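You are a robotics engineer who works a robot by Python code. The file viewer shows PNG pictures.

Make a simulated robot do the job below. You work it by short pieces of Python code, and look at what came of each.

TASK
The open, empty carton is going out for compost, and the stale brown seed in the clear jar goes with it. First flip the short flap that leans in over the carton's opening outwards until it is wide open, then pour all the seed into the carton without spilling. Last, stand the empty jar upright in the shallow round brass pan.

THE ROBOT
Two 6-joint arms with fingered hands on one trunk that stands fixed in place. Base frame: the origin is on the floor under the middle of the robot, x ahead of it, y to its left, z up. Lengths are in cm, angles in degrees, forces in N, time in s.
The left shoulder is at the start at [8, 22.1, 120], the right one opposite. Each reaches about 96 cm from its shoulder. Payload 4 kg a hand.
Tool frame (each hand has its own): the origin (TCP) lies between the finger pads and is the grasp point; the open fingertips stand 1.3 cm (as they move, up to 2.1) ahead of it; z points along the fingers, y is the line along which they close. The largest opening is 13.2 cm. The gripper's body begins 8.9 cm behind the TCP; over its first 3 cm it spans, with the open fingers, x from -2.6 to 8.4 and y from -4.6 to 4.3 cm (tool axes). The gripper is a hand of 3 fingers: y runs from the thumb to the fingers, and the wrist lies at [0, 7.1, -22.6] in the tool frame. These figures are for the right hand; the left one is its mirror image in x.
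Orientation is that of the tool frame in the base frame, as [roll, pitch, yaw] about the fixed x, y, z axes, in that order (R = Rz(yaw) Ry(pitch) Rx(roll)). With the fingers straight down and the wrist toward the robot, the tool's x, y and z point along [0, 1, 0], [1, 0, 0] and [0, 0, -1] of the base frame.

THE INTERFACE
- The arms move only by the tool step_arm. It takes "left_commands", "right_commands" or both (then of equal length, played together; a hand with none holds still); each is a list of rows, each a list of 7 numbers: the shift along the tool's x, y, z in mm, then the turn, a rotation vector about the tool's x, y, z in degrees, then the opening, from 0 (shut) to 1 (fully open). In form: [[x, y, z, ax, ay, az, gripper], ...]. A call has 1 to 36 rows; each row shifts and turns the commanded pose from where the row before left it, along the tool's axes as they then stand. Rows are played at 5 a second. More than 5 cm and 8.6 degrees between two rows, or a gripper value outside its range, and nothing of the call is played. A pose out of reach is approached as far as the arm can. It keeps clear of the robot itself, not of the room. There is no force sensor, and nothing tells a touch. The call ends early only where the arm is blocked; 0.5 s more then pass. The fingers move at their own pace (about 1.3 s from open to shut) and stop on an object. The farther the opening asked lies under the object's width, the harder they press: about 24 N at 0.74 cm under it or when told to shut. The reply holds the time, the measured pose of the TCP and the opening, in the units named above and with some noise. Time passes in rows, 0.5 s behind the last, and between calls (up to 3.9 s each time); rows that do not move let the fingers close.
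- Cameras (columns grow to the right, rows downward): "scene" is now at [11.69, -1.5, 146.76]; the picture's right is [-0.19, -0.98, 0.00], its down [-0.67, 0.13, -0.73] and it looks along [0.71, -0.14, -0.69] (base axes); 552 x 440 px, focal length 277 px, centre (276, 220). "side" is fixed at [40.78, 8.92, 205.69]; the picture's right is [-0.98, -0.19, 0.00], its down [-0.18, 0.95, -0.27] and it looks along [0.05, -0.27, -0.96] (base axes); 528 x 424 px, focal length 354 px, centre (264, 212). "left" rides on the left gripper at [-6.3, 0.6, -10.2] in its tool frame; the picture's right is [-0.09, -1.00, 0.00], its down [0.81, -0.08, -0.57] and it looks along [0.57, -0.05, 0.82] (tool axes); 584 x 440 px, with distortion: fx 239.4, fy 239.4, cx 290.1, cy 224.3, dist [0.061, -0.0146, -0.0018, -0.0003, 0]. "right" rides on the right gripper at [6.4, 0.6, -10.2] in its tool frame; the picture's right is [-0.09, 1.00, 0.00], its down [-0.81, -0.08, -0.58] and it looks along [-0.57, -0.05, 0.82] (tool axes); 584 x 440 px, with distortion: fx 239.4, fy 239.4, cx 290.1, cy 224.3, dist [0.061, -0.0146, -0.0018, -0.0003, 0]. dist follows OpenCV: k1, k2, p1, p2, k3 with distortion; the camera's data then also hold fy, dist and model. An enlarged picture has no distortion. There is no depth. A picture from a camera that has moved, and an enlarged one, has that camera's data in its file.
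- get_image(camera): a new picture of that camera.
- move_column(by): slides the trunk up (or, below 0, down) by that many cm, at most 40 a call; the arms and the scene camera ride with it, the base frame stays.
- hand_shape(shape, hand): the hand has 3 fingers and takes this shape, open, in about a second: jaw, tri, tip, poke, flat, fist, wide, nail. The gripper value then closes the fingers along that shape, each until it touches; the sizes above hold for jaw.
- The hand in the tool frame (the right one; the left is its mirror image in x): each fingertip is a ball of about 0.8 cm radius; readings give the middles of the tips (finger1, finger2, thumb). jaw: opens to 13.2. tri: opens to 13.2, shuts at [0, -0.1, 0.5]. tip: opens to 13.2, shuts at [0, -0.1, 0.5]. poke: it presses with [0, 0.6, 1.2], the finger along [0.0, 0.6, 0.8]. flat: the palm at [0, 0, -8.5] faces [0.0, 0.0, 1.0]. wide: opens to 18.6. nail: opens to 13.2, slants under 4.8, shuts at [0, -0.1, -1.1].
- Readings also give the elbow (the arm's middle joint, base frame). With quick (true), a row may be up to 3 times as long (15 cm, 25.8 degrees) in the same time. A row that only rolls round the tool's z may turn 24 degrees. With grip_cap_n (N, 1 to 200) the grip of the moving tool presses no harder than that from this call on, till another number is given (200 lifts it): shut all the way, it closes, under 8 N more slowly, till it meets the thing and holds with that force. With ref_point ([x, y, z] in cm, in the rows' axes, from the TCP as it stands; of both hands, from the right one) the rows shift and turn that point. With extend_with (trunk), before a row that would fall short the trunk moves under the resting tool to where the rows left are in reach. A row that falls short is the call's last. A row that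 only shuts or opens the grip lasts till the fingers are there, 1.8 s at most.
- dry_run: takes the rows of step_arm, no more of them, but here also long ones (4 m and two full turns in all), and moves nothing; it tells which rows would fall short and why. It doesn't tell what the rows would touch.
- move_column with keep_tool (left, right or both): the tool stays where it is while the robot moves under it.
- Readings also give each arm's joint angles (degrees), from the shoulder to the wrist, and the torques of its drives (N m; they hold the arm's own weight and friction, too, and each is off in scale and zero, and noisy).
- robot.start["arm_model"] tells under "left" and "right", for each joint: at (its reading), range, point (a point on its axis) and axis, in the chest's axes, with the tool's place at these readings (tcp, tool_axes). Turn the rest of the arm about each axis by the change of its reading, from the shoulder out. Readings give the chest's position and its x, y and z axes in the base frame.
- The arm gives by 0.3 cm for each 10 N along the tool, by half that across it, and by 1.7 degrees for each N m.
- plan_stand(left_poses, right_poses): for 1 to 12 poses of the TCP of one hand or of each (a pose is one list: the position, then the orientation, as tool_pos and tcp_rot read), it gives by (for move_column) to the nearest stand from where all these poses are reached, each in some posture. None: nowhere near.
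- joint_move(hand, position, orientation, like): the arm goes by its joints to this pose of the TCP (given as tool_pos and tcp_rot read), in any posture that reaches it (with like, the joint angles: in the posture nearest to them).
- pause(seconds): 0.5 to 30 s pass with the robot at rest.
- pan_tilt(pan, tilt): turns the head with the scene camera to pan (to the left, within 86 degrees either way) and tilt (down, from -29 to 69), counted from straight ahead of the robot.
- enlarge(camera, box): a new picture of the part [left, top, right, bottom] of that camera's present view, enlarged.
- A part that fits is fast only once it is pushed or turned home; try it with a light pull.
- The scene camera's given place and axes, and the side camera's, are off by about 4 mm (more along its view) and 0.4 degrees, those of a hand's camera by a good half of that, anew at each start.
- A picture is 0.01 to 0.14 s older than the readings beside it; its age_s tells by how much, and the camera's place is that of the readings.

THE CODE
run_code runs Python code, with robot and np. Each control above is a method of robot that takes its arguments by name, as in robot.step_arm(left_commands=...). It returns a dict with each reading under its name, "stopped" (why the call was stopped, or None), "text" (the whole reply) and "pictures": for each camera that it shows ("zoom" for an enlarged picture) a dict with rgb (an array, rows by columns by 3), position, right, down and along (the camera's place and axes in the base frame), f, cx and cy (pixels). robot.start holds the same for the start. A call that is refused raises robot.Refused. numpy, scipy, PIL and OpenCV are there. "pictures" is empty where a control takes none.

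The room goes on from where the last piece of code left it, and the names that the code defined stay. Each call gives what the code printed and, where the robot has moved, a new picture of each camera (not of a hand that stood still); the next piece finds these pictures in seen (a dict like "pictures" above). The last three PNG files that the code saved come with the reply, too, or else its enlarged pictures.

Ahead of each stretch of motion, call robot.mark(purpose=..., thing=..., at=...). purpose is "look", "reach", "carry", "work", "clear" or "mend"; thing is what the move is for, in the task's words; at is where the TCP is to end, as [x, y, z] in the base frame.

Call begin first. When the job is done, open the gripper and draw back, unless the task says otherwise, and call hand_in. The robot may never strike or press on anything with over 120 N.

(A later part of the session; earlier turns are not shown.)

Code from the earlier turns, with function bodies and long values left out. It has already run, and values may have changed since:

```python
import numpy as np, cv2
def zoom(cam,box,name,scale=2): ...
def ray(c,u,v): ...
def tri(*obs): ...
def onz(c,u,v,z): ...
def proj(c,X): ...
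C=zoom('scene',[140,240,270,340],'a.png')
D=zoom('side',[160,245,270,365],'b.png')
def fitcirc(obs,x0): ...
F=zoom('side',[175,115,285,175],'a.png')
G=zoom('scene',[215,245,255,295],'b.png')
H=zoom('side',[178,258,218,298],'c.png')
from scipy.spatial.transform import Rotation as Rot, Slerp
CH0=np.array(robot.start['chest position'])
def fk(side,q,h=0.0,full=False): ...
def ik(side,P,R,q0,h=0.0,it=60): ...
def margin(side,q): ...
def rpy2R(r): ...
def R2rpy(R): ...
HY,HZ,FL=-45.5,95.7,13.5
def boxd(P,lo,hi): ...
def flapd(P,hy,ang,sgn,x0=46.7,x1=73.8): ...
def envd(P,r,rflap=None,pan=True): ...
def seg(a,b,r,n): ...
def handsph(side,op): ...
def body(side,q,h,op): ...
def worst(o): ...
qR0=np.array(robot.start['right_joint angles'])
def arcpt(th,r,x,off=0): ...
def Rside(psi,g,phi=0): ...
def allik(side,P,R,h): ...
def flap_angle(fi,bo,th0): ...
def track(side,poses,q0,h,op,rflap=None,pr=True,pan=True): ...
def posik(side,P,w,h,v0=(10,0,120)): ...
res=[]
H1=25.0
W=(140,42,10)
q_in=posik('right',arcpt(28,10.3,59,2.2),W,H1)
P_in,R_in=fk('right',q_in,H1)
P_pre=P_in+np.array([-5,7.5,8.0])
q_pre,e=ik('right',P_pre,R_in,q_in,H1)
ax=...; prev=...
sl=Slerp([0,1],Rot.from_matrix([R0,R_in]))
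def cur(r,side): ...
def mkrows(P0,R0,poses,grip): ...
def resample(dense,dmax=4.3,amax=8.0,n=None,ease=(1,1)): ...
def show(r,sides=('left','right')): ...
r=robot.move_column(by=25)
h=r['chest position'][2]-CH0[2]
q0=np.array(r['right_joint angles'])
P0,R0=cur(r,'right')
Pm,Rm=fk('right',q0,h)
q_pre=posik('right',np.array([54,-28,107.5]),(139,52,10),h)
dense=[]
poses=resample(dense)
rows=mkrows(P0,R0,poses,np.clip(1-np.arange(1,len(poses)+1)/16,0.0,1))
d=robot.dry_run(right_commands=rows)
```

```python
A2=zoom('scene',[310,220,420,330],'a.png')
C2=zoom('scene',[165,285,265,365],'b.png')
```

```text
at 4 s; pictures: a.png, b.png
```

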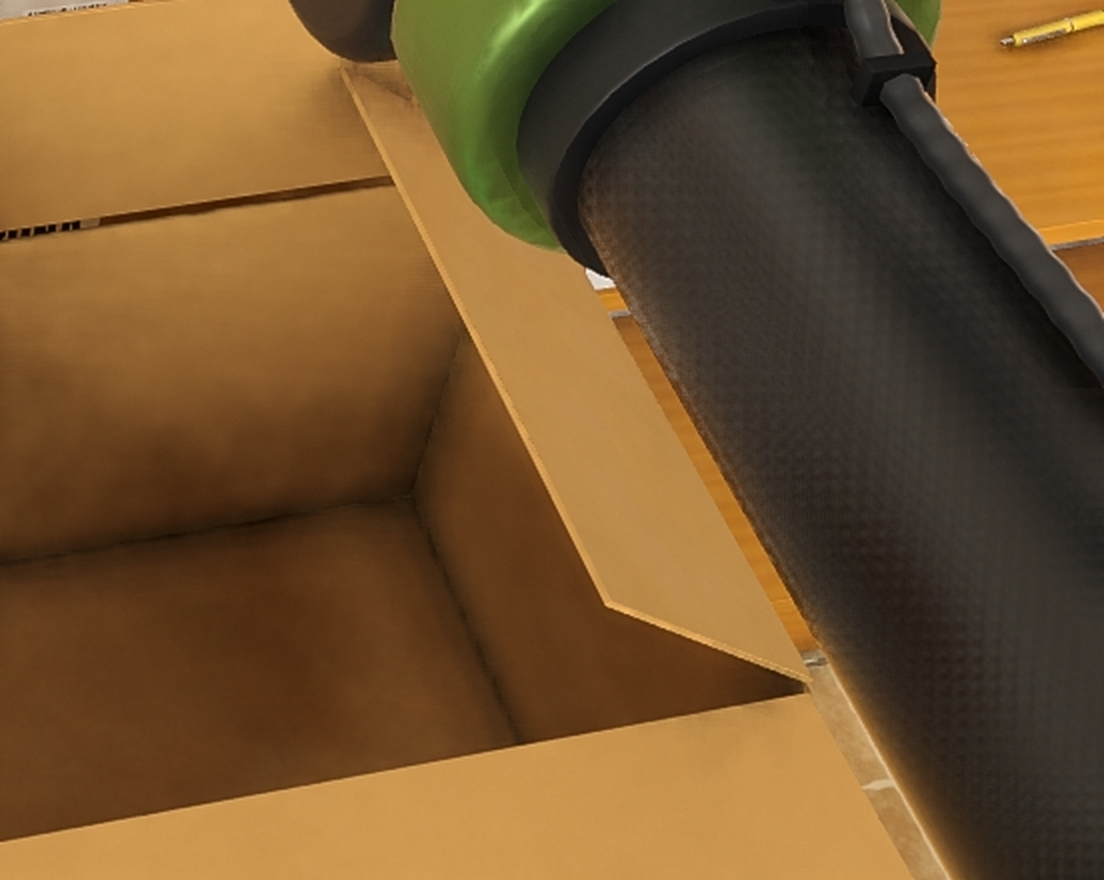

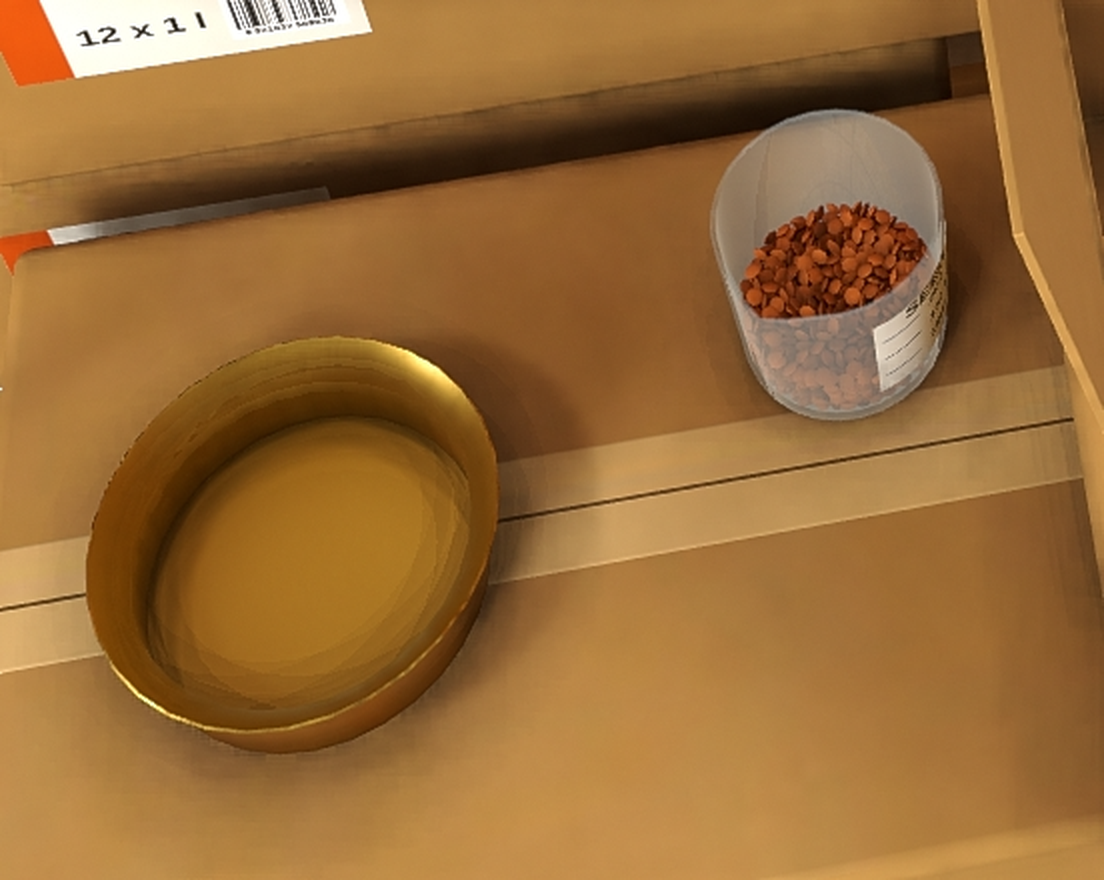

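```python
print('far tip',tri((A2,343,68),(F,120,452)),'near hinge',tri((A2,808,682),(F,962,420)))
p,d=ray(A2,608,603);print('near tip',p+d*(46.8-p[0])/d[0])
# sweep
def sweep_dense(h,th_end,r=10.3,x=59,off=2.2):
    out=[];qs=[]
    for t in np.arange(28,th_end+0.1,2):
        q=posik('right',arcpt(t,r,x,off),W,h);out.append(fk('right',q,h));qs.append(q)
    return out,qs
ds,qs=sweep_dense(h,182);th=40
for t,(P,R),q in list(zip(np.arange(28,183,2),ds,qs)):
    fi,bo=body('right',q,h,0);th=flap_angle(fi,bo,th)
    if t%10==8:
        dd=flapd(fi[:,:3],HY,th,1)-fi[:,3];k=dd.argmin()
        print(t,P.round(1),'flap',th,'contact sph',k,fi[k,:3].round(1),'r',np.hypot(fi[k,1]-HY,fi[k,2]-HZ).round(1),'body-flap',(flapd(bo[:,:3],HY,th,1)-bo[:,3]).min().round(1),worst(envd(bo[:,:3],bo[:,3])),worst(envd(fi[:,:3],fi[:,3])))
```

```text
far tip (array([ 73.63, -35.3 , 104.04]), [0.08, 0.08]) near hinge (array([ 47.25, -45.66,  95.37]), [0.1, 0.1])
near tip [ 46.8        -34.82183847 104.90109451]
28 [ 59.  -35.4  98.6] flap 40 contact sph 34 [ 59.9 -33.2 102.9] r 14.2 body-flap 2.8 ('nearflap', 7.1) ('nearflap', 7.6)
38 [ 59.  -36.  100.3] flap 42.5 contact sph 33 [ 60.  -34.5 103.7] r 13.6 body-flap 3.0 ('nearflap', 7.8) ('rightwall', 7.9)
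48 [ 59.  -37.  101.9] flap 50.0 contact sph 33 [ 59.9 -35.4 105.3] r 13.9 body-flap 3.4 ('nearflap', 8.3) ('rightwall', 8.0)
58 [ 59.  -38.2 103.3] flap 57.0 contact sph 33 [ 59.9 -36.6 106.7] r 14.1 body-flap 3.8 ('nearflap', 8.6) ('rightwall', 8.2)
68 [ 59.  -39.6 104.4] flap 67.5 contact sph 0 [ 58.1 -40.9 104.1] r 9.6 body-flap 4.5 ('nearflap', 8.7) ('rightwall', 8.4)
78 [ 59.  -41.2 105.3] flap 78.0 contact sph 0 [ 58.1 -42.4 104.9] r 9.7 body-flap 4.9 ('nearflap', 8.6) ('rightwall', 8.4)
88 [ 59.  -42.9 105.9] flap 88.5 contact sph 0 [ 58.1 -44.2 105.5] r 9.9 body-flap 5.5 ('nearflap', 8.4) ('rightwall', 8.2)
98 [ 59.  -44.8 106.2] flap 98.5 contact sph 0 [ 58.  -45.9 105.8] r 10.1 body-flap 6.2 ('nearflap', 8.2) ('rightwall', 8.1)
108 [ 59.  -46.6 106.2] flap 108.5 contact sph 0 [ 58.  -47.7 105.8] r 10.3 body-flap 7.0 ('nearflap', 7.8) ('rightwall', 8.0)
118 [ 59.  -48.4 105.8] flap 118.5 contact sph 0 [ 57.9 -49.5 105.5] r 10.5 body-flap 7.9 ('nearflap', 7.5) ('rightwall', 7.9)
128 [ 59.  -50.1 105.2] flap 128.0 contact sph 0 [ 57.9 -51.2 104.8] r 10.7 body-flap 8.7 ('nearflap', 7.1) ('rightwall', 7.8)
138 [ 59.  -51.7 104.2] flap 137.0 contact sph 0 [ 57.9 -52.7 103.9] r 10.9 body-flap 8.9 ('nearflap', 6.8) ('rightwall', 7.8)
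148 [ 59.  -53.1 103. ] flap 146.5 contact sph 13 [ 59.1 -52.4 101.6] r 9.1 body-flap 8.7 ('nearflap', 6.4) ('rightwall', 7.2)
158 [ 59.  -54.2 101.6] flap 158.0 contact sph 13 [ 59.1 -53.6 100.2] r 9.2 body-flap 8.4 ('nearflap', 6.0) ('rightwall', 6.7)
168 [ 59.  -55.1 100. ] flap 169.0 contact sph 13 [ 59.1 -54.4  98.6] r 9.4 body-flap 7.8 ('nearflap', 5.6) ('rightwall', 6.1)
178 [ 59.  -55.7  98.3] flap 179.5 contact sph 13 [ 59.  -55.   96.8] r 9.6 body-flap 6.8 ('nearflap', 5.2) ('rightwall', 5.4)
at 4 s; pictures: none, as the robot has not moved
```

```python
r=robot.step_arm(right_commands=rows);show(r)
```

```text
t 10.3 stopped None chest [0.33, 0.01, 144.66]
left [68.8, 44.33, 87.44] [153.0, -9.3, 92.3] open 13.16 q [17.8, 37.7, 0.0, 47.4, -12.4, -95.1, -14.5] tau [-0.55, 19.09, 0.54, 9.13, 0.03, 0.36, -0.05]
right [54.19, -28.09, 107.66] [-144.3, -25.5, -106.1] open 0.0 q [-9.7, -8.6, 0.0, 128.1, 139.3, 52.4, 9.5] tau [1.05, 6.04, -0.44, 10.73, -0.52, -0.95, 0.01]
at 10 s; pictures: scene, right, side
```

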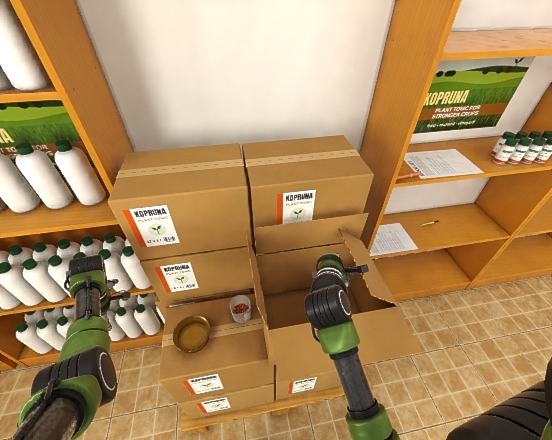

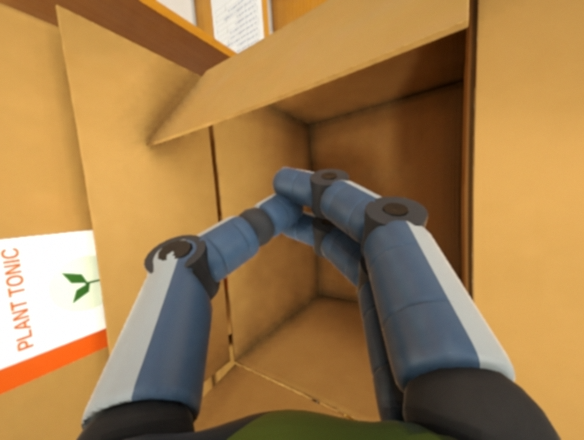

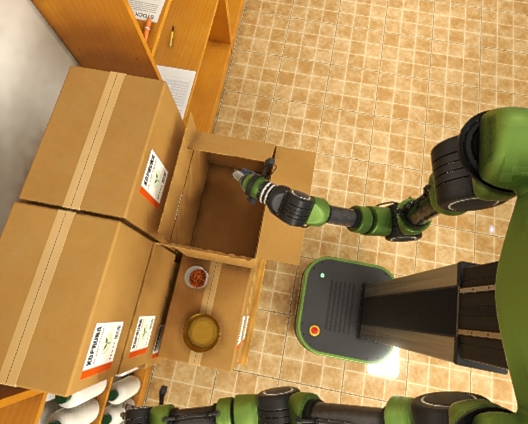

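```python
from scipy.interpolate import CubicSpline
P0,R0=cur(r,'right'); h=r['chest position'][2]-CH0[2]
def arcpose(t): return fk('right',posik('right',arcpt(t,10.3,59,2.2),W,h),h)
Ra=arcpose(34)[1]
pts=[P0+[0.6,-0.6,-1.1],np.array([56,-29.7,104.3]),np.array([57.3,-31.1,101.9]),np.array([58.3,-32.7,100.3]),np.array([58.8,-34.2,99.8]),np.array([59,-35.4,100.1])]
sl=Slerp([0,1],Rot.from_matrix([R0,Ra]))
poses=[(p,sl(f).as_matrix()) for p,f in zip(pts,[0.12,0.35,0.6,0.8,0.92,1])]+[arcpose(t) for t in (42,48,54,61,68,76,84,92,100,108,116,124,130,134)]
qs=track('right',poses,r['right_joint angles'],h,0,41,pr=False);th=41
for (P,R),q in zip(poses,qs):
    fi,bo=body('right',q,h,0);th=flap_angle(fi,bo,th);print(P.round(1),th,(flapd(bo[:,:3],HY,th,1)-bo[:,3]).min().round(1),worst(envd(bo[:,:3],bo[:,3])),round(margin('right',q)))
rows=mkrows(P0,R0,poses,0.0)
d=robot.dry_run(right_commands=rows);print(d['text'])
if 'every row is in reach' in d['text']:
    robot.mark(purpose='work',thing='short flap that leans in',at=[float(x) for x in poses[-1][0].round(1)])
    r=robot.step_arm(right_commands=rows);show(r,['right'])
```

```text
[ 54.8 -28.7 106.6] 41 11.7 ('lflap', 11.2) 22
[ 56.  -29.7 104.3] 41 9.4 ('lflap', 10.0) 26
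[ 57.3 -31.1 101.9] 41 6.9 ('nearflap', 9.0) 27
[ 58.3 -32.7 100.3] 41 4.9 ('nearflap', 7.9) 27
[ 58.8 -34.2  99.8] 41 4.1 ('nearflap', 7.6) 26
[ 59.  -35.4 100.1] 41 3.4 ('nearflap', 7.7) 24
[ 59.  -36.4 101. ] 45.5 3.2 ('nearflap', 7.9) 24
[ 59.  -37.  101.9] 50.0 3.4 ('nearflap', 8.2) 24
[ 59.  -37.7 102.7] 54.0 3.6 ('nearflap', 8.4) 24
[ 59.  -38.6 103.6] 60.0 4.0 ('nearflap', 8.6) 24
[ 59.  -39.6 104.4] 67.5 4.5 ('nearflap', 8.7) 24
[ 59.  -40.9 105.2] 76.0 4.8 ('nearflap', 8.6) 24
[ 59.  -42.2 105.7] 84.5 5.2 ('nearflap', 8.4) 24
[ 59.  -43.7 106.1] 92.5 5.7 ('nearflap', 8.3) 24
[ 59.  -45.1 106.2] 100.5 6.4 ('nearflap', 8.0) 24
[ 59.  -46.6 106.2] 108.5 7.0 ('nearflap', 7.8) 24
[ 59.  -48.  105.9] 116.5 7.7 ('nearflap', 7.5) 24
[ 59.  -49.4 105.5] 124.0 8.3 ('nearflap', 7.2) 24
[ 59.  -50.4 105. ] 129.5 8.7 ('nearflap', 7.0) 24
[ 59.  -51.1 104.6] 133.5 9.0 ('nearflap', 6.9) 24
every row is in reach
right fingertips at the last pose, as now bent (base frame): [[58.2, -52.0, 105.0], [59.5, -50.3, 103.9], [59.0, -51.1, 104.7]]
t 14.8 stopped None chest [0.38, -0.04, 144.66]
right [58.68, -51.01, 104.72] [-143.2, -26.8, -127.3] open 0.0 q [17.7, 6.0, 0.0, 106.1, 140.7, 42.1, 9.5] tau [1.06, 12.98, -0.46, 10.55, -0.59, -0.82, 0.0]
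at 15 s; pictures: scene, right, side
```

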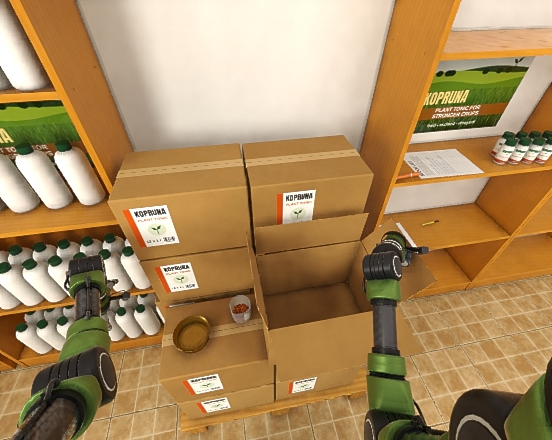

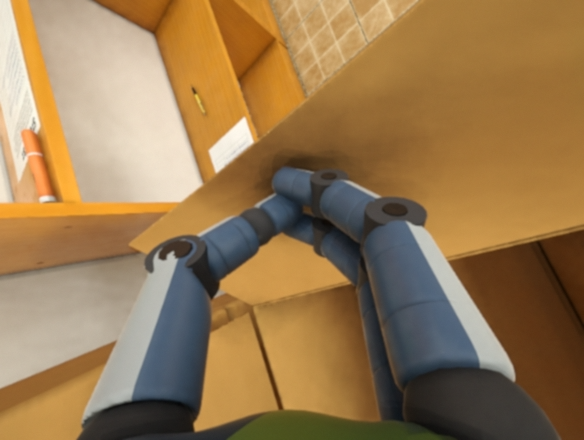

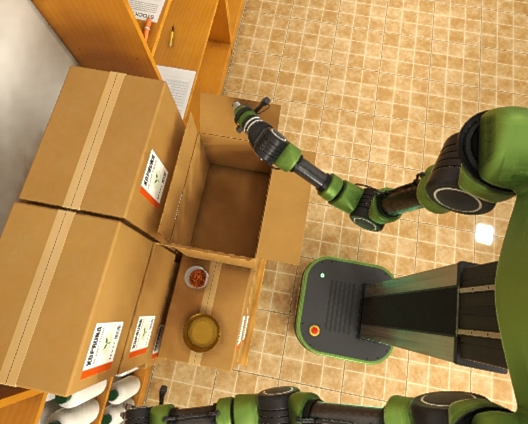

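```python
B3=zoom('side',[150,105,315,280],'a.png')
F3=zoom('side',[180,75,300,175],'b.png')
print(onz(B3,226,665,95.7))
```

```text
[73.79 -6.19 95.7 ]
at 15 s; pictures: a.png, b.png
```

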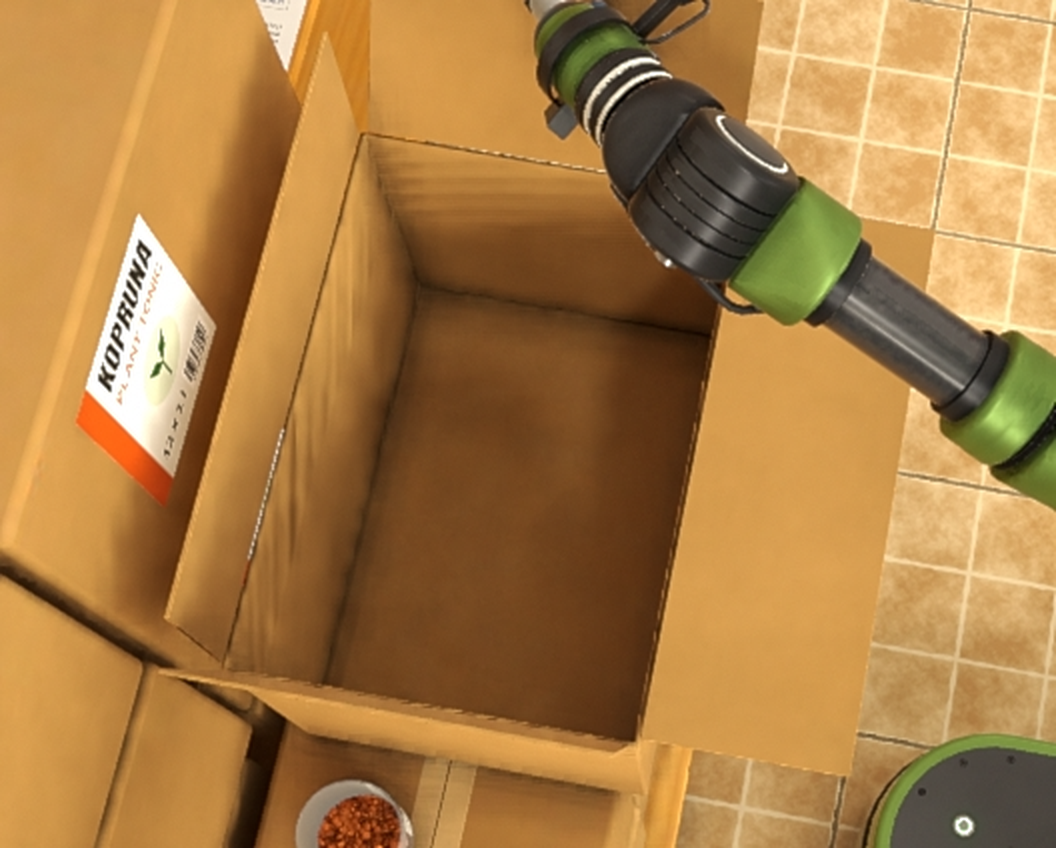

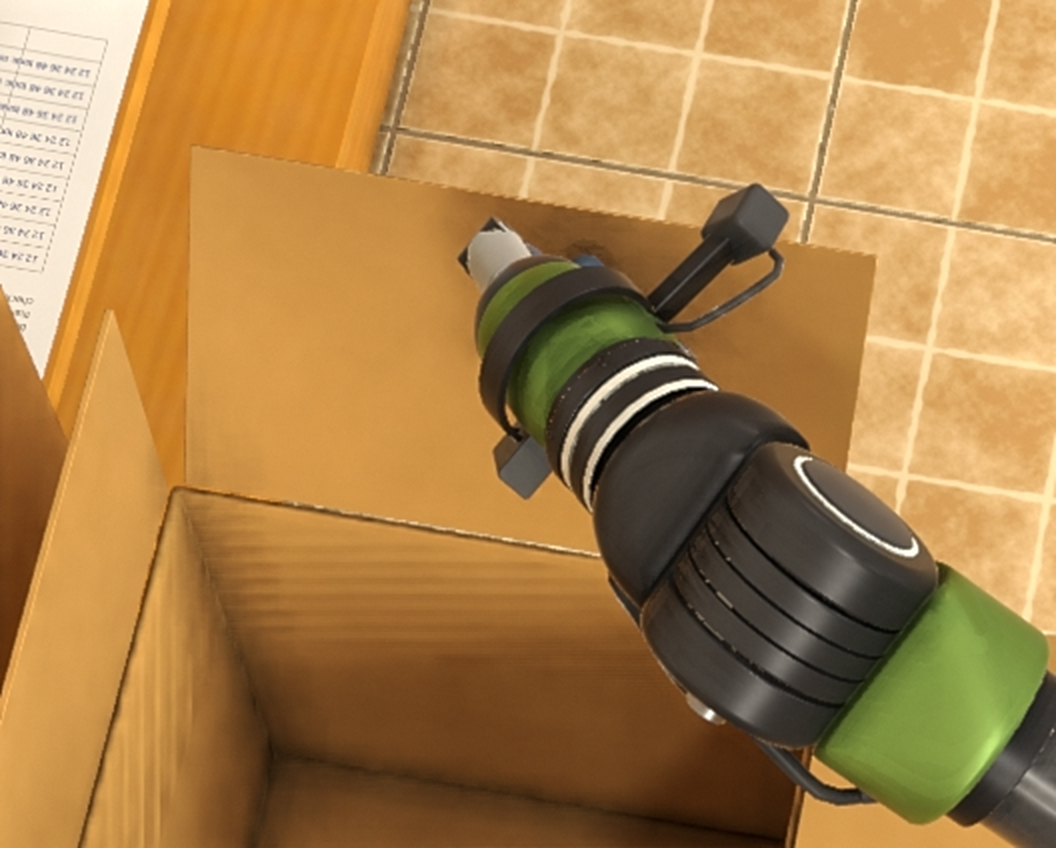

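```python
P0,R0=cur(r,'right')
poses=[arcpose(t) for t in (138,144,151,158,164,170,174,177)]
rows=mkrows(P0,R0,poses,0.0)
robot.mark(purpose='work',thing='short flap that leans in',at=[float(x) for x in poses[-1][0].round(1)])
r=robot.step_arm(right_commands=rows);show(r,['right'])
B3=zoom('side',[150,105,315,280],'a.png')
F3=zoom('side',[180,75,300,175],'b.png')
```

```text
t 17.4 stopped None chest [0.44, 0.04, 144.72]
right [59.11, -55.7, 98.38] [-152.4, -29.7, -127.0] open 0.0 q [21.8, 12.0, 0.0, 91.4, 140.5, 41.8, 9.4] tau [0.34, 15.19, -0.42, 11.42, -0.57, -0.58, 0.0]
at 17 s; pictures: scene, right, side, a.png, b.png
```

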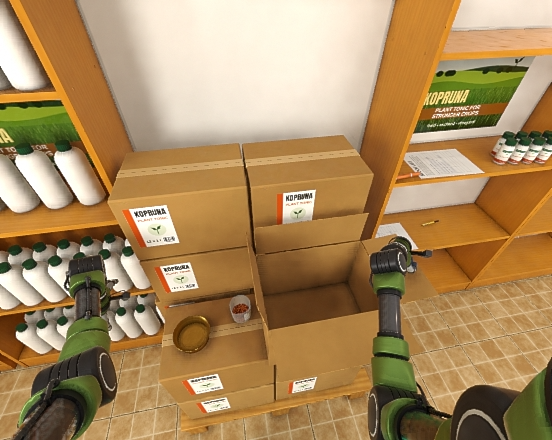

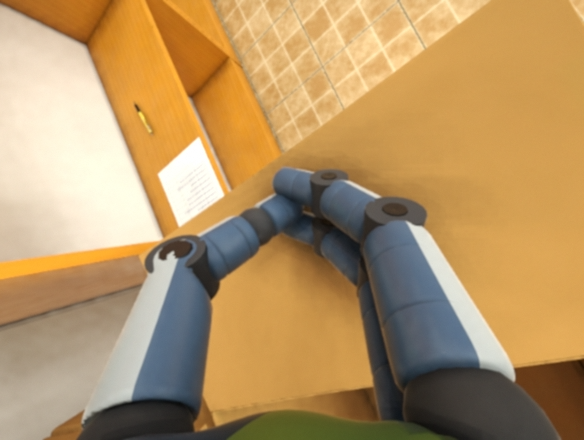

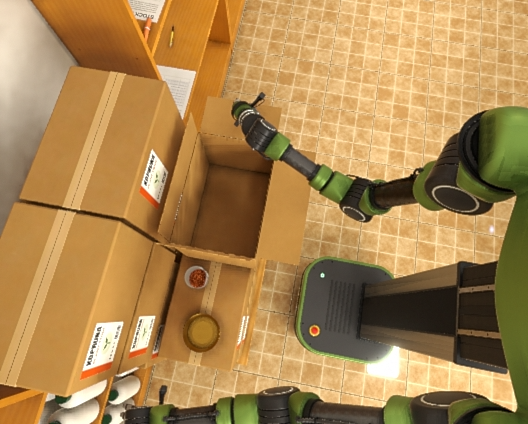

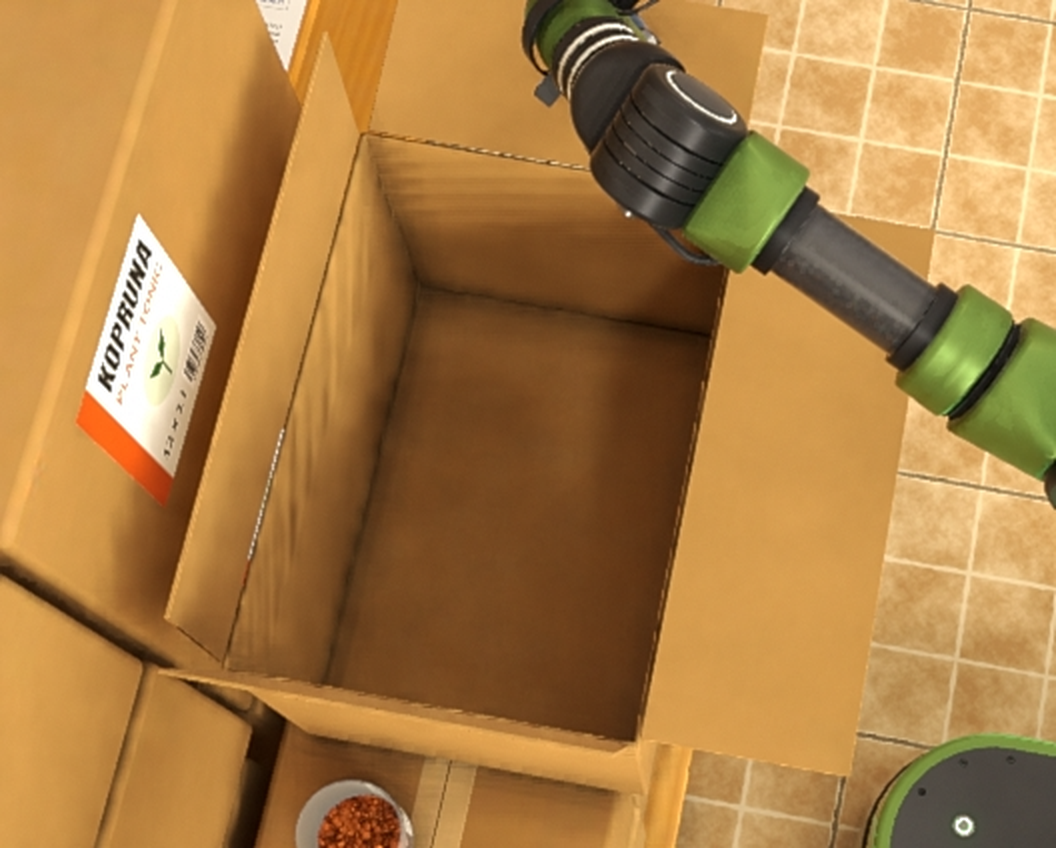

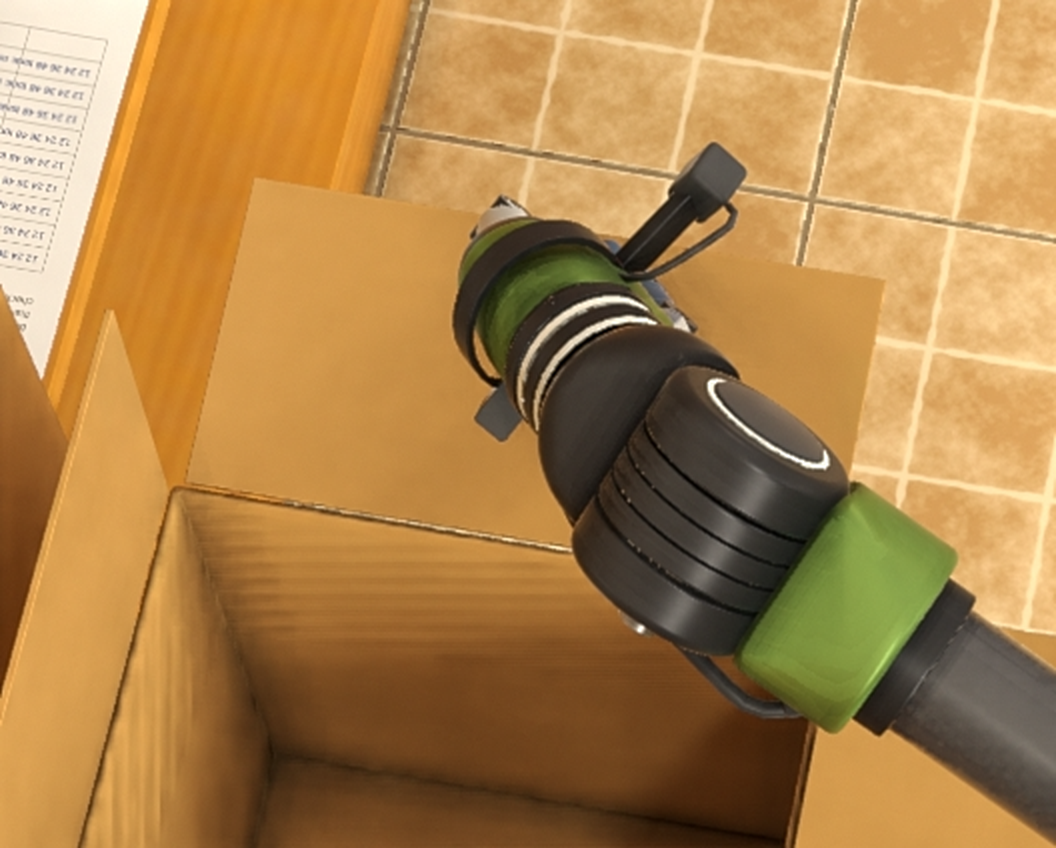

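```python
def spline_dense(keys,n=200):
    Ps=np.array([p for p,_ in keys]);t=np.r_[0,np.cumsum(np.sqrt(np.linalg.norm(np.diff(Ps,axis=0),axis=1)+1e-3))]
    cs=CubicSpline(t,Ps,bc_type='natural');sl=Slerp(t,Rot.from_matrix([x for _,x in keys]))
    return [(cs(u),sl(u).as_matrix()) for u in np.linspace(0,t[-1]-1e-9,n)]
P0,R0=cur(r,'right');h=r['chest position'][2]-CH0[2]
qp=posik('right',np.array([42,-66,121.]),W,h);Pp,Rp=fk('right',qp,h);print(qp.round())
for hh in(h,12):
    fi,bo=body('right',qp,hh,13);print(hh,worst(envd(bo[:,:3],bo[:,3],150)),worst(envd(fi[:,:3],fi[:,3],150)))
first=[(P0+np.array(d),R0) for d in([0,0.1,0.8],[0,0.3,2.2],[-0.1,0.6,4.2],[-0.4,0.8,6.8],[-1,0.8,9.8])]
sl=Slerp([0,1],Rot.from_matrix([R0,Rp]))
poses=first+resample(spline_dense([first[-1],(np.array([53.5,-57,116.]),sl(0.3).as_matrix()),(Pp,Rp)]),dmax=3.8,ease=(0,1))
grip=np.clip((np.arange(len(poses))-5)/(len(poses)-6),0,1)
_=track('right',poses,r['right_joint angles'],h,grip*13,170)
rows=mkrows(P0,R0,poses,grip)
d=robot.dry_run(right_commands=rows);print(d['text'])
if 'every row is in reach' in d['text']:
    robot.mark(purpose='clear',thing='short flap',at=[float(x) for x in Pp.round(1)])
    r=robot.step_arm(right_commands=rows);show(r,['right'])
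    F3=zoom('side',[180,75,300,175],'b.png');A3=zoom('scene',[340,210,450,330],'a.png')
```

```text
[ 39.   5.   0. 126. 140.  42.  10.]
24.78 ('nearflap', 12.8) ('rflap', 14.1)
12 ('nearflap', 5.0) ('rflap', 6.5)
0 [ 59.1 -55.6  99.2] [ 22.  13.  92. 141.  43.   9.] dq 1 e 0.0 m 23 ('nearflap', 5.5) ('rflap', -0.7)
1 [ 59.1 -55.4 100.6] [ 21.  13.  94. 142.  45.   7.] dq 2 e 0.0 m 22 ('nearflap', 5.9) ('rflap', 0.8)
2 [ 59.  -55.1 102.6] [ 21.  13.  97. 144.  48.   4.] dq 3 e 0.0 m 20 ('nearflap', 6.6) ('rflap', 2.8)
3 [ 58.7 -54.9 105.2] [ 21.  14. 100. 146.  51.   1.] dq 4 e 0.0 m 18 ('nearflap', 7.5) ('rflap', 5.4)
4 [ 58.1 -54.9 108.2] [ 21.  14. 105. 148.  55.  -2.] dq 4 e 0.0 m 16 ('nearflap', 8.6) ('rflap', 8.3)
5 [ 56.7 -55.3 111.4] [ 22.  14. 110. 147.  57.  -2.] dq 5 e 0.0 m 17 ('nearflap', 9.4) ('rflap', 11.4)
6 [ 54.9 -56.1 114.4] [ 23.  13. 115. 146.  58.  -2.] dq 5 e 0.0 m 18 ('nearflap', 10.3) ('rflap', 13.5)
7 [ 52.7 -57.6 116.7] [ 25.  12. 119. 145.  57.  -2.] dq 4 e 0.0 m 19 ('nearflap', 10.8) ('rflap', 15.0)
8 [ 50.1 -59.4 118.3] [ 27.  10. 122. 143.  54.   1.] dq 3 e 0.0 m 21 ('nearflap', 11.2) ('rflap', 15.6)
9 [ 47.5 -61.5 119.4] [ 31.   8. 124. 142.  50.   4.] dq 4 e 0.0 m 22 ('nearflap', 11.6) ('rflap', 16.0)
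10 [ 44.8 -63.7 120.2] [ 35.   6. 126. 141.  46.   7.] dq 4 e 0.0 m 21 ('nearflap', 12.1) ('rflap', 16.7)
11 [ 42.9 -65.2 120.7] [ 38.   5. 126. 140.  43.   9.] dq 3 e 0.0 m 21 ('nearflap', 12.5) ('rflap', 17.3)
12 [ 42. -66. 121.] [ 39.   5. 126. 140.  42.  10.] dq 1 e 0.0 m 21 ('nearflap', 12.8) ('rflap', 17.4)
every row is in reach
right fingertips at the last pose, as now bent (base frame): [[40.9, -66.6, 121.1], [43.0, -65.8, 120.3], [42.0, -66.1, 121.1]]
t 20.7 stopped None chest [0.39, 0.03, 144.72]
right [41.82, -65.75, 120.9] [-123.7, -19.1, -157.2] open 12.39 q [39.4, 4.0, 0.0, 127.4, 139.8, 42.2, 10.1] tau [0.05, 11.27, -0.86, 10.2, -0.62, -0.87, 0.09]
at 21 s; pictures: scene, right, side, b.png, a.png
```

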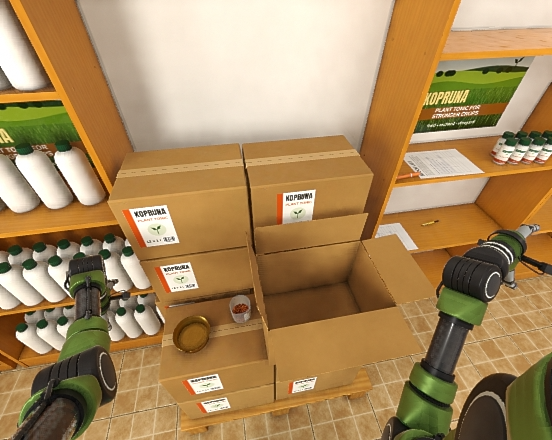

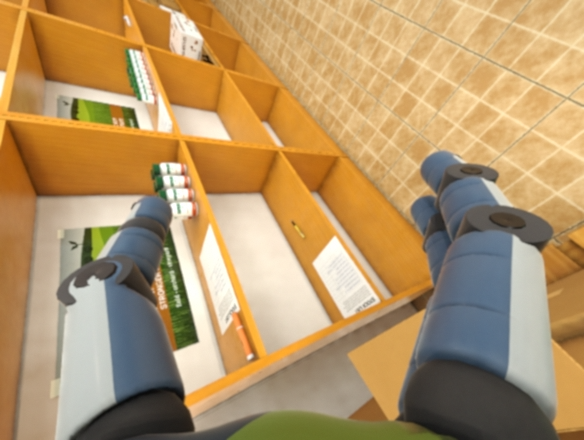

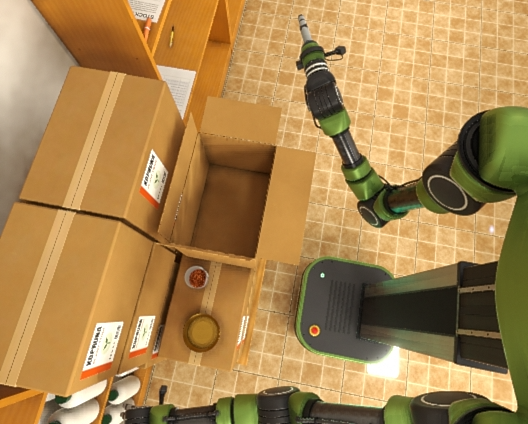

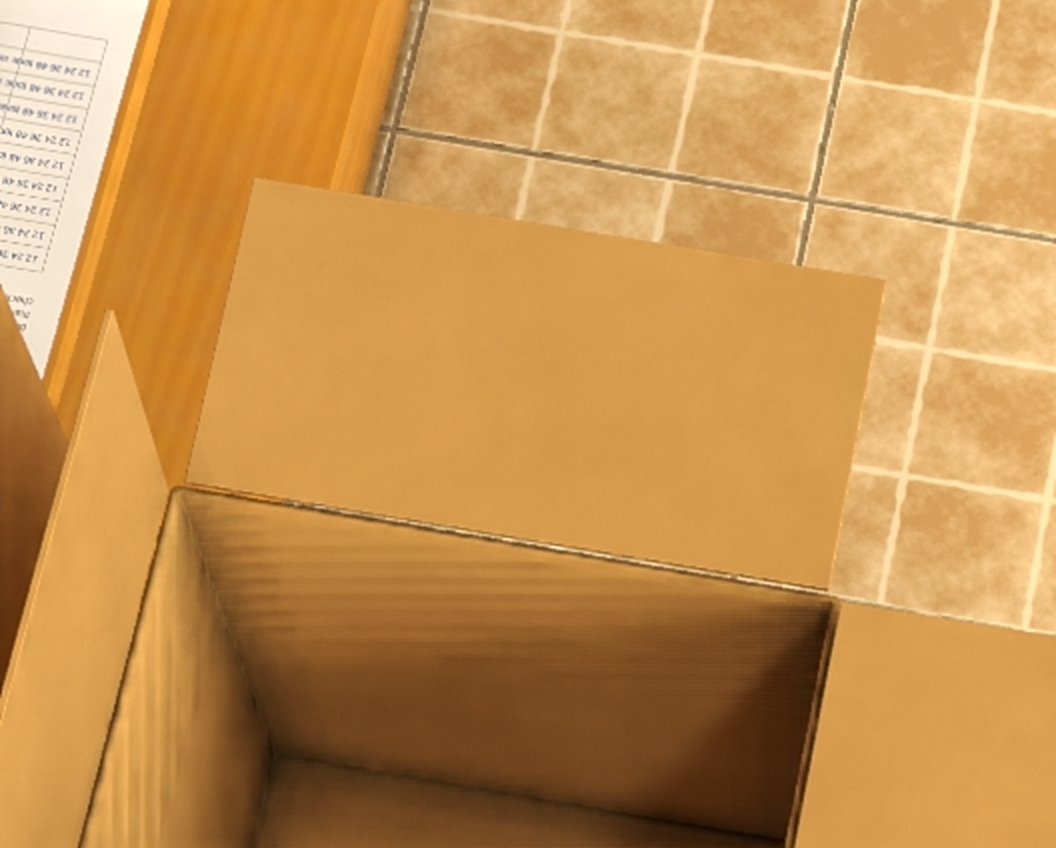

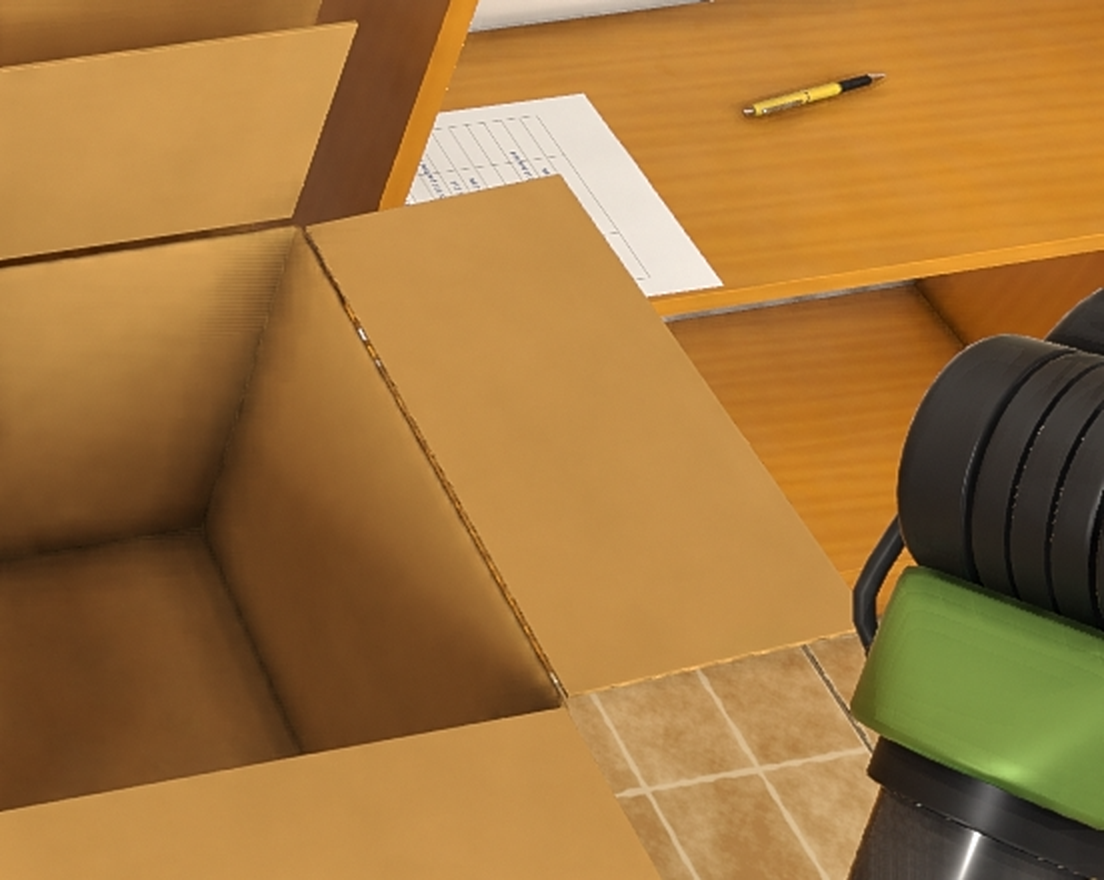

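```python
X,e=tri((A3,561,174),(F3,254,179));print('flap tip',X,e,'angle',np.degrees(np.arctan2(X[2]-95.4,X[1]-HY)))
Gr=[(300,340),(330,258),(400,197),(470,168),(550,158),(630,172),(700,218),(738,290),(690,428),(620,478),(520,505),(400,513),(350,490),(315,430)]
Hr=[(243,410),(262,320),(320,235),(400,183),(480,168),(560,178),(630,222),(685,300),(703,390),(690,480),(645,590),(600,620),(500,635),(400,630),(310,580),(260,500)]
C2r=[(712,220),(730,168),(775,124),(835,110),(895,127),(930,165),(943,220),(920,270),(880,300),(820,317),(760,318),(728,275)]
print(fitcirc([(G,Gr),(H,Hr),(C2,C2r)],[67,2,77,4]))
Gb=[(430,718),(490,742),(560,748),(630,735),(700,690),(748,620)];Hb=[(757,420),(740,510),(690,595),(620,638),(540,650)];C2b=[(775,395),(810,416),(850,419),(895,404),(930,370)]
for nm,c,pp in(('G',G,Gb),('H',H,Hb),('C2',C2,C2b)):print(nm,[onz(c,*p,68.8)[:2].tolist() for p in pp])
import matplotlib; matplotlib.use('Agg'); import matplotlib.pyplot as plt
fig,ax=plt.subplots(1,3,figsize=(15,5))
for a,z in zip(ax,(76,77,78)):
    for c,pp,col in((G,Gr,'r'),(H,Hr,'g'),(C2,C2r,'b')):
        Q=np.array([onz(c,*p,z) for p in pp]);a.plot(Q[:,0],Q[:,1],col+'o-')
    for c,pp,col in((G,Gb,'r'),(H,Hb,'g'),(C2,C2b,'b')):
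        Q=np.array([onz(c,*p,68.8) for p in pp]);a.plot(Q[:,0],Q[:,1],col+'x--')
    a.set_aspect('equal');a.grid();a.set_title(str(z))
plt.savefig('a.png')
print('pan',fitcirc([(C,[(98,545),(335,336),(486,465),(230,667),(140,430),(420,350),(400,603),(150,640)]),(C2,[(87,570),(330,336),(498,480),(265,731),(140,440),(430,362),(420,660),(130,685)]),(D,[(301,620),(440,484),(564,615),(430,760),(340,525),(525,520),(530,715),(340,720)])],[60,20,72,7]))
print('pan floor',fitcirc([(C,[(165,570),(250,440),(360,416),(455,460)]),(C2,[(148,610),(240,455),(360,418),(465,490)]),(D,[(338,615),(445,503),(545,615),(440,727)])],[60,20,69,5]))
```

```text
flap tip [ 73.97 -59.41  96.37] [0.06, 0.06] angle 176.01099345619195
(array([67.24,  1.69, 76.78,  3.97]), array([-0.27, -0.18, -0.12, -0.05,  0.04,  0.12,  0.15,  0.18,  0.07,
       -0.03, -0.16,  0.21,  0.2 , -0.15, -0.01, -0.04, -0.08, -0.09,
       -0.14, -0.11, -0.15, -0.15, -0.12, -0.01,  0.47,  0.43,  0.08,
        0.1 ,  0.11,  0.02, -0.2 , -0.11,  0.12,  0.15,  0.11,  0.06,
        0.15,  0.02, -0.19, -0.28,  0.14, -0.28]))
G [[64.85, 4.17], [64.12, 3.11], [63.75, 1.85], [63.78, 0.56], [64.51, -0.82], [65.89, -1.87]]
H [[63.8, 0.75], [63.74, 2.37], [64.28, 3.99], [65.33, 4.96], [66.69, 5.43]]
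C2 [[65.28, 4.29], [64.27, 3.14], [63.89, 1.77], [64.15, 0.15], [65.18, -1.21]]
Traceback (most recent call last):
  File "code19", line 9, in <module>
    import matplotlib; matplotlib.use('Agg'); import matplotlib.pyplot as plt
    ^^^^^^^^^^^^^^^^^
ModuleNotFoundError: No module named 'matplotlib'
at 21 s; pictures: none, as the robot has not moved
```

```python
print('pan',fitcirc([(C,[(98,545),(335,336),(486,465),(230,667),(140,430),(420,350),(400,603),(150,640)]),(C2,[(87,570),(330,336),(498,480),(265,731),(140,440),(430,362),(420,660),(130,685)]),(D,[(301,620),(440,484),(564,615),(430,760),(340,525),(525,520),(530,715),(340,720)])],[60,20,72,7]))
print('pan floor',fitcirc([(C,[(165,570),(250,440),(360,416),(455,460)]),(C2,[(148,610),(240,455),(360,418),(465,490)]),(D,[(338,615),(445,503),(545,615),(440,727)])],[60,20,69,5]))
ct=dict(position=[6.4,0.6,-10.2],right=[-0.09,0.996,0],down=[-0.814,-0.075,-0.575],along=[-0.573,-0.052,0.818],f=239.4,cx=290.1,cy=224.3,dist=np.array([0.061,-0.0146,-0.0018,-0.0003,0]))
def onx(c,u,v,x):
    p,d=ray(c,u,v);return (p+d*(x-p[0])/d[0]).round(2)
print('closed PIP',onx(ct,395,210,2.25),'DIP',onx(ct,330,177,2.1),'tip',onx(ct,292,185,1.2),'thumb IP',onx(ct,175,250,1.3))
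print('open PIP',onx(ct,500,220,2.25),'DIP',onx(ct,472,171,2.1),'tip',onx(ct,445,170,1.2),'thumb IP',onx(ct,105,272,1.3), 'thumb tip',onx(ct,148,215,0))
print('open widths prox',onx(ct,420,320,1.2),onx(ct,545,320,1.2),'mid',onx(ct,440,205,1.2),onx(ct,505,200,1.2))
print('closed widths prox',onx(ct,372,300,1.2),onx(ct,470,295,1.2))
P1=zoom('scene',[168,310,216,358],'a.png')
P2=zoom('side',[178,308,226,356],'b.png')
```

```text
pan (array([61.36, 19.97, 73.2 ,  6.58]), array([-0.17, -0.09,  0.22,  0.05, -0.08,  0.14, -0.05, -0.1 , -0.1 ,
        0.15,  0.09, -0.12, -0.09,  0.14, -0.01, -0.16, -0.01, -0.31,
        0.06,  0.29, -0.11, -0.2 ,  0.41,  0.04]))
pan floor (array([61.51, 20.02, 69.46,  5.42]), array([-0.22,  0.11, -0.08,  0.15, -0.02, -0.03,  0.08, -0.01, -0.1 ,
       -0.1 , -0.03,  0.25]))
closed PIP [ 2.25  3.43 -3.93] DIP [ 2.1   1.89 -0.84] tip [1.2  0.22 0.57] thumb IP [ 1.3  -3.8  -3.94]
open PIP [ 2.25  5.77 -4.8 ] DIP [ 2.1   7.06 -1.48] tip [1.2  7.45 0.71] thumb IP [ 1.3  -5.65 -4.77] thumb tip [ 0.   -7.61  0.76]
open widths prox [ 1.2   3.08 -6.92] [ 1.2   5.56 -7.01] mid [ 1.2   5.8  -2.25] [ 1.2   8.02 -2.26]
closed widths prox [ 1.2   2.18 -6.34] [ 1.2   4.49 -6.31]
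at 21 s; pictures: a.png, b.png
```

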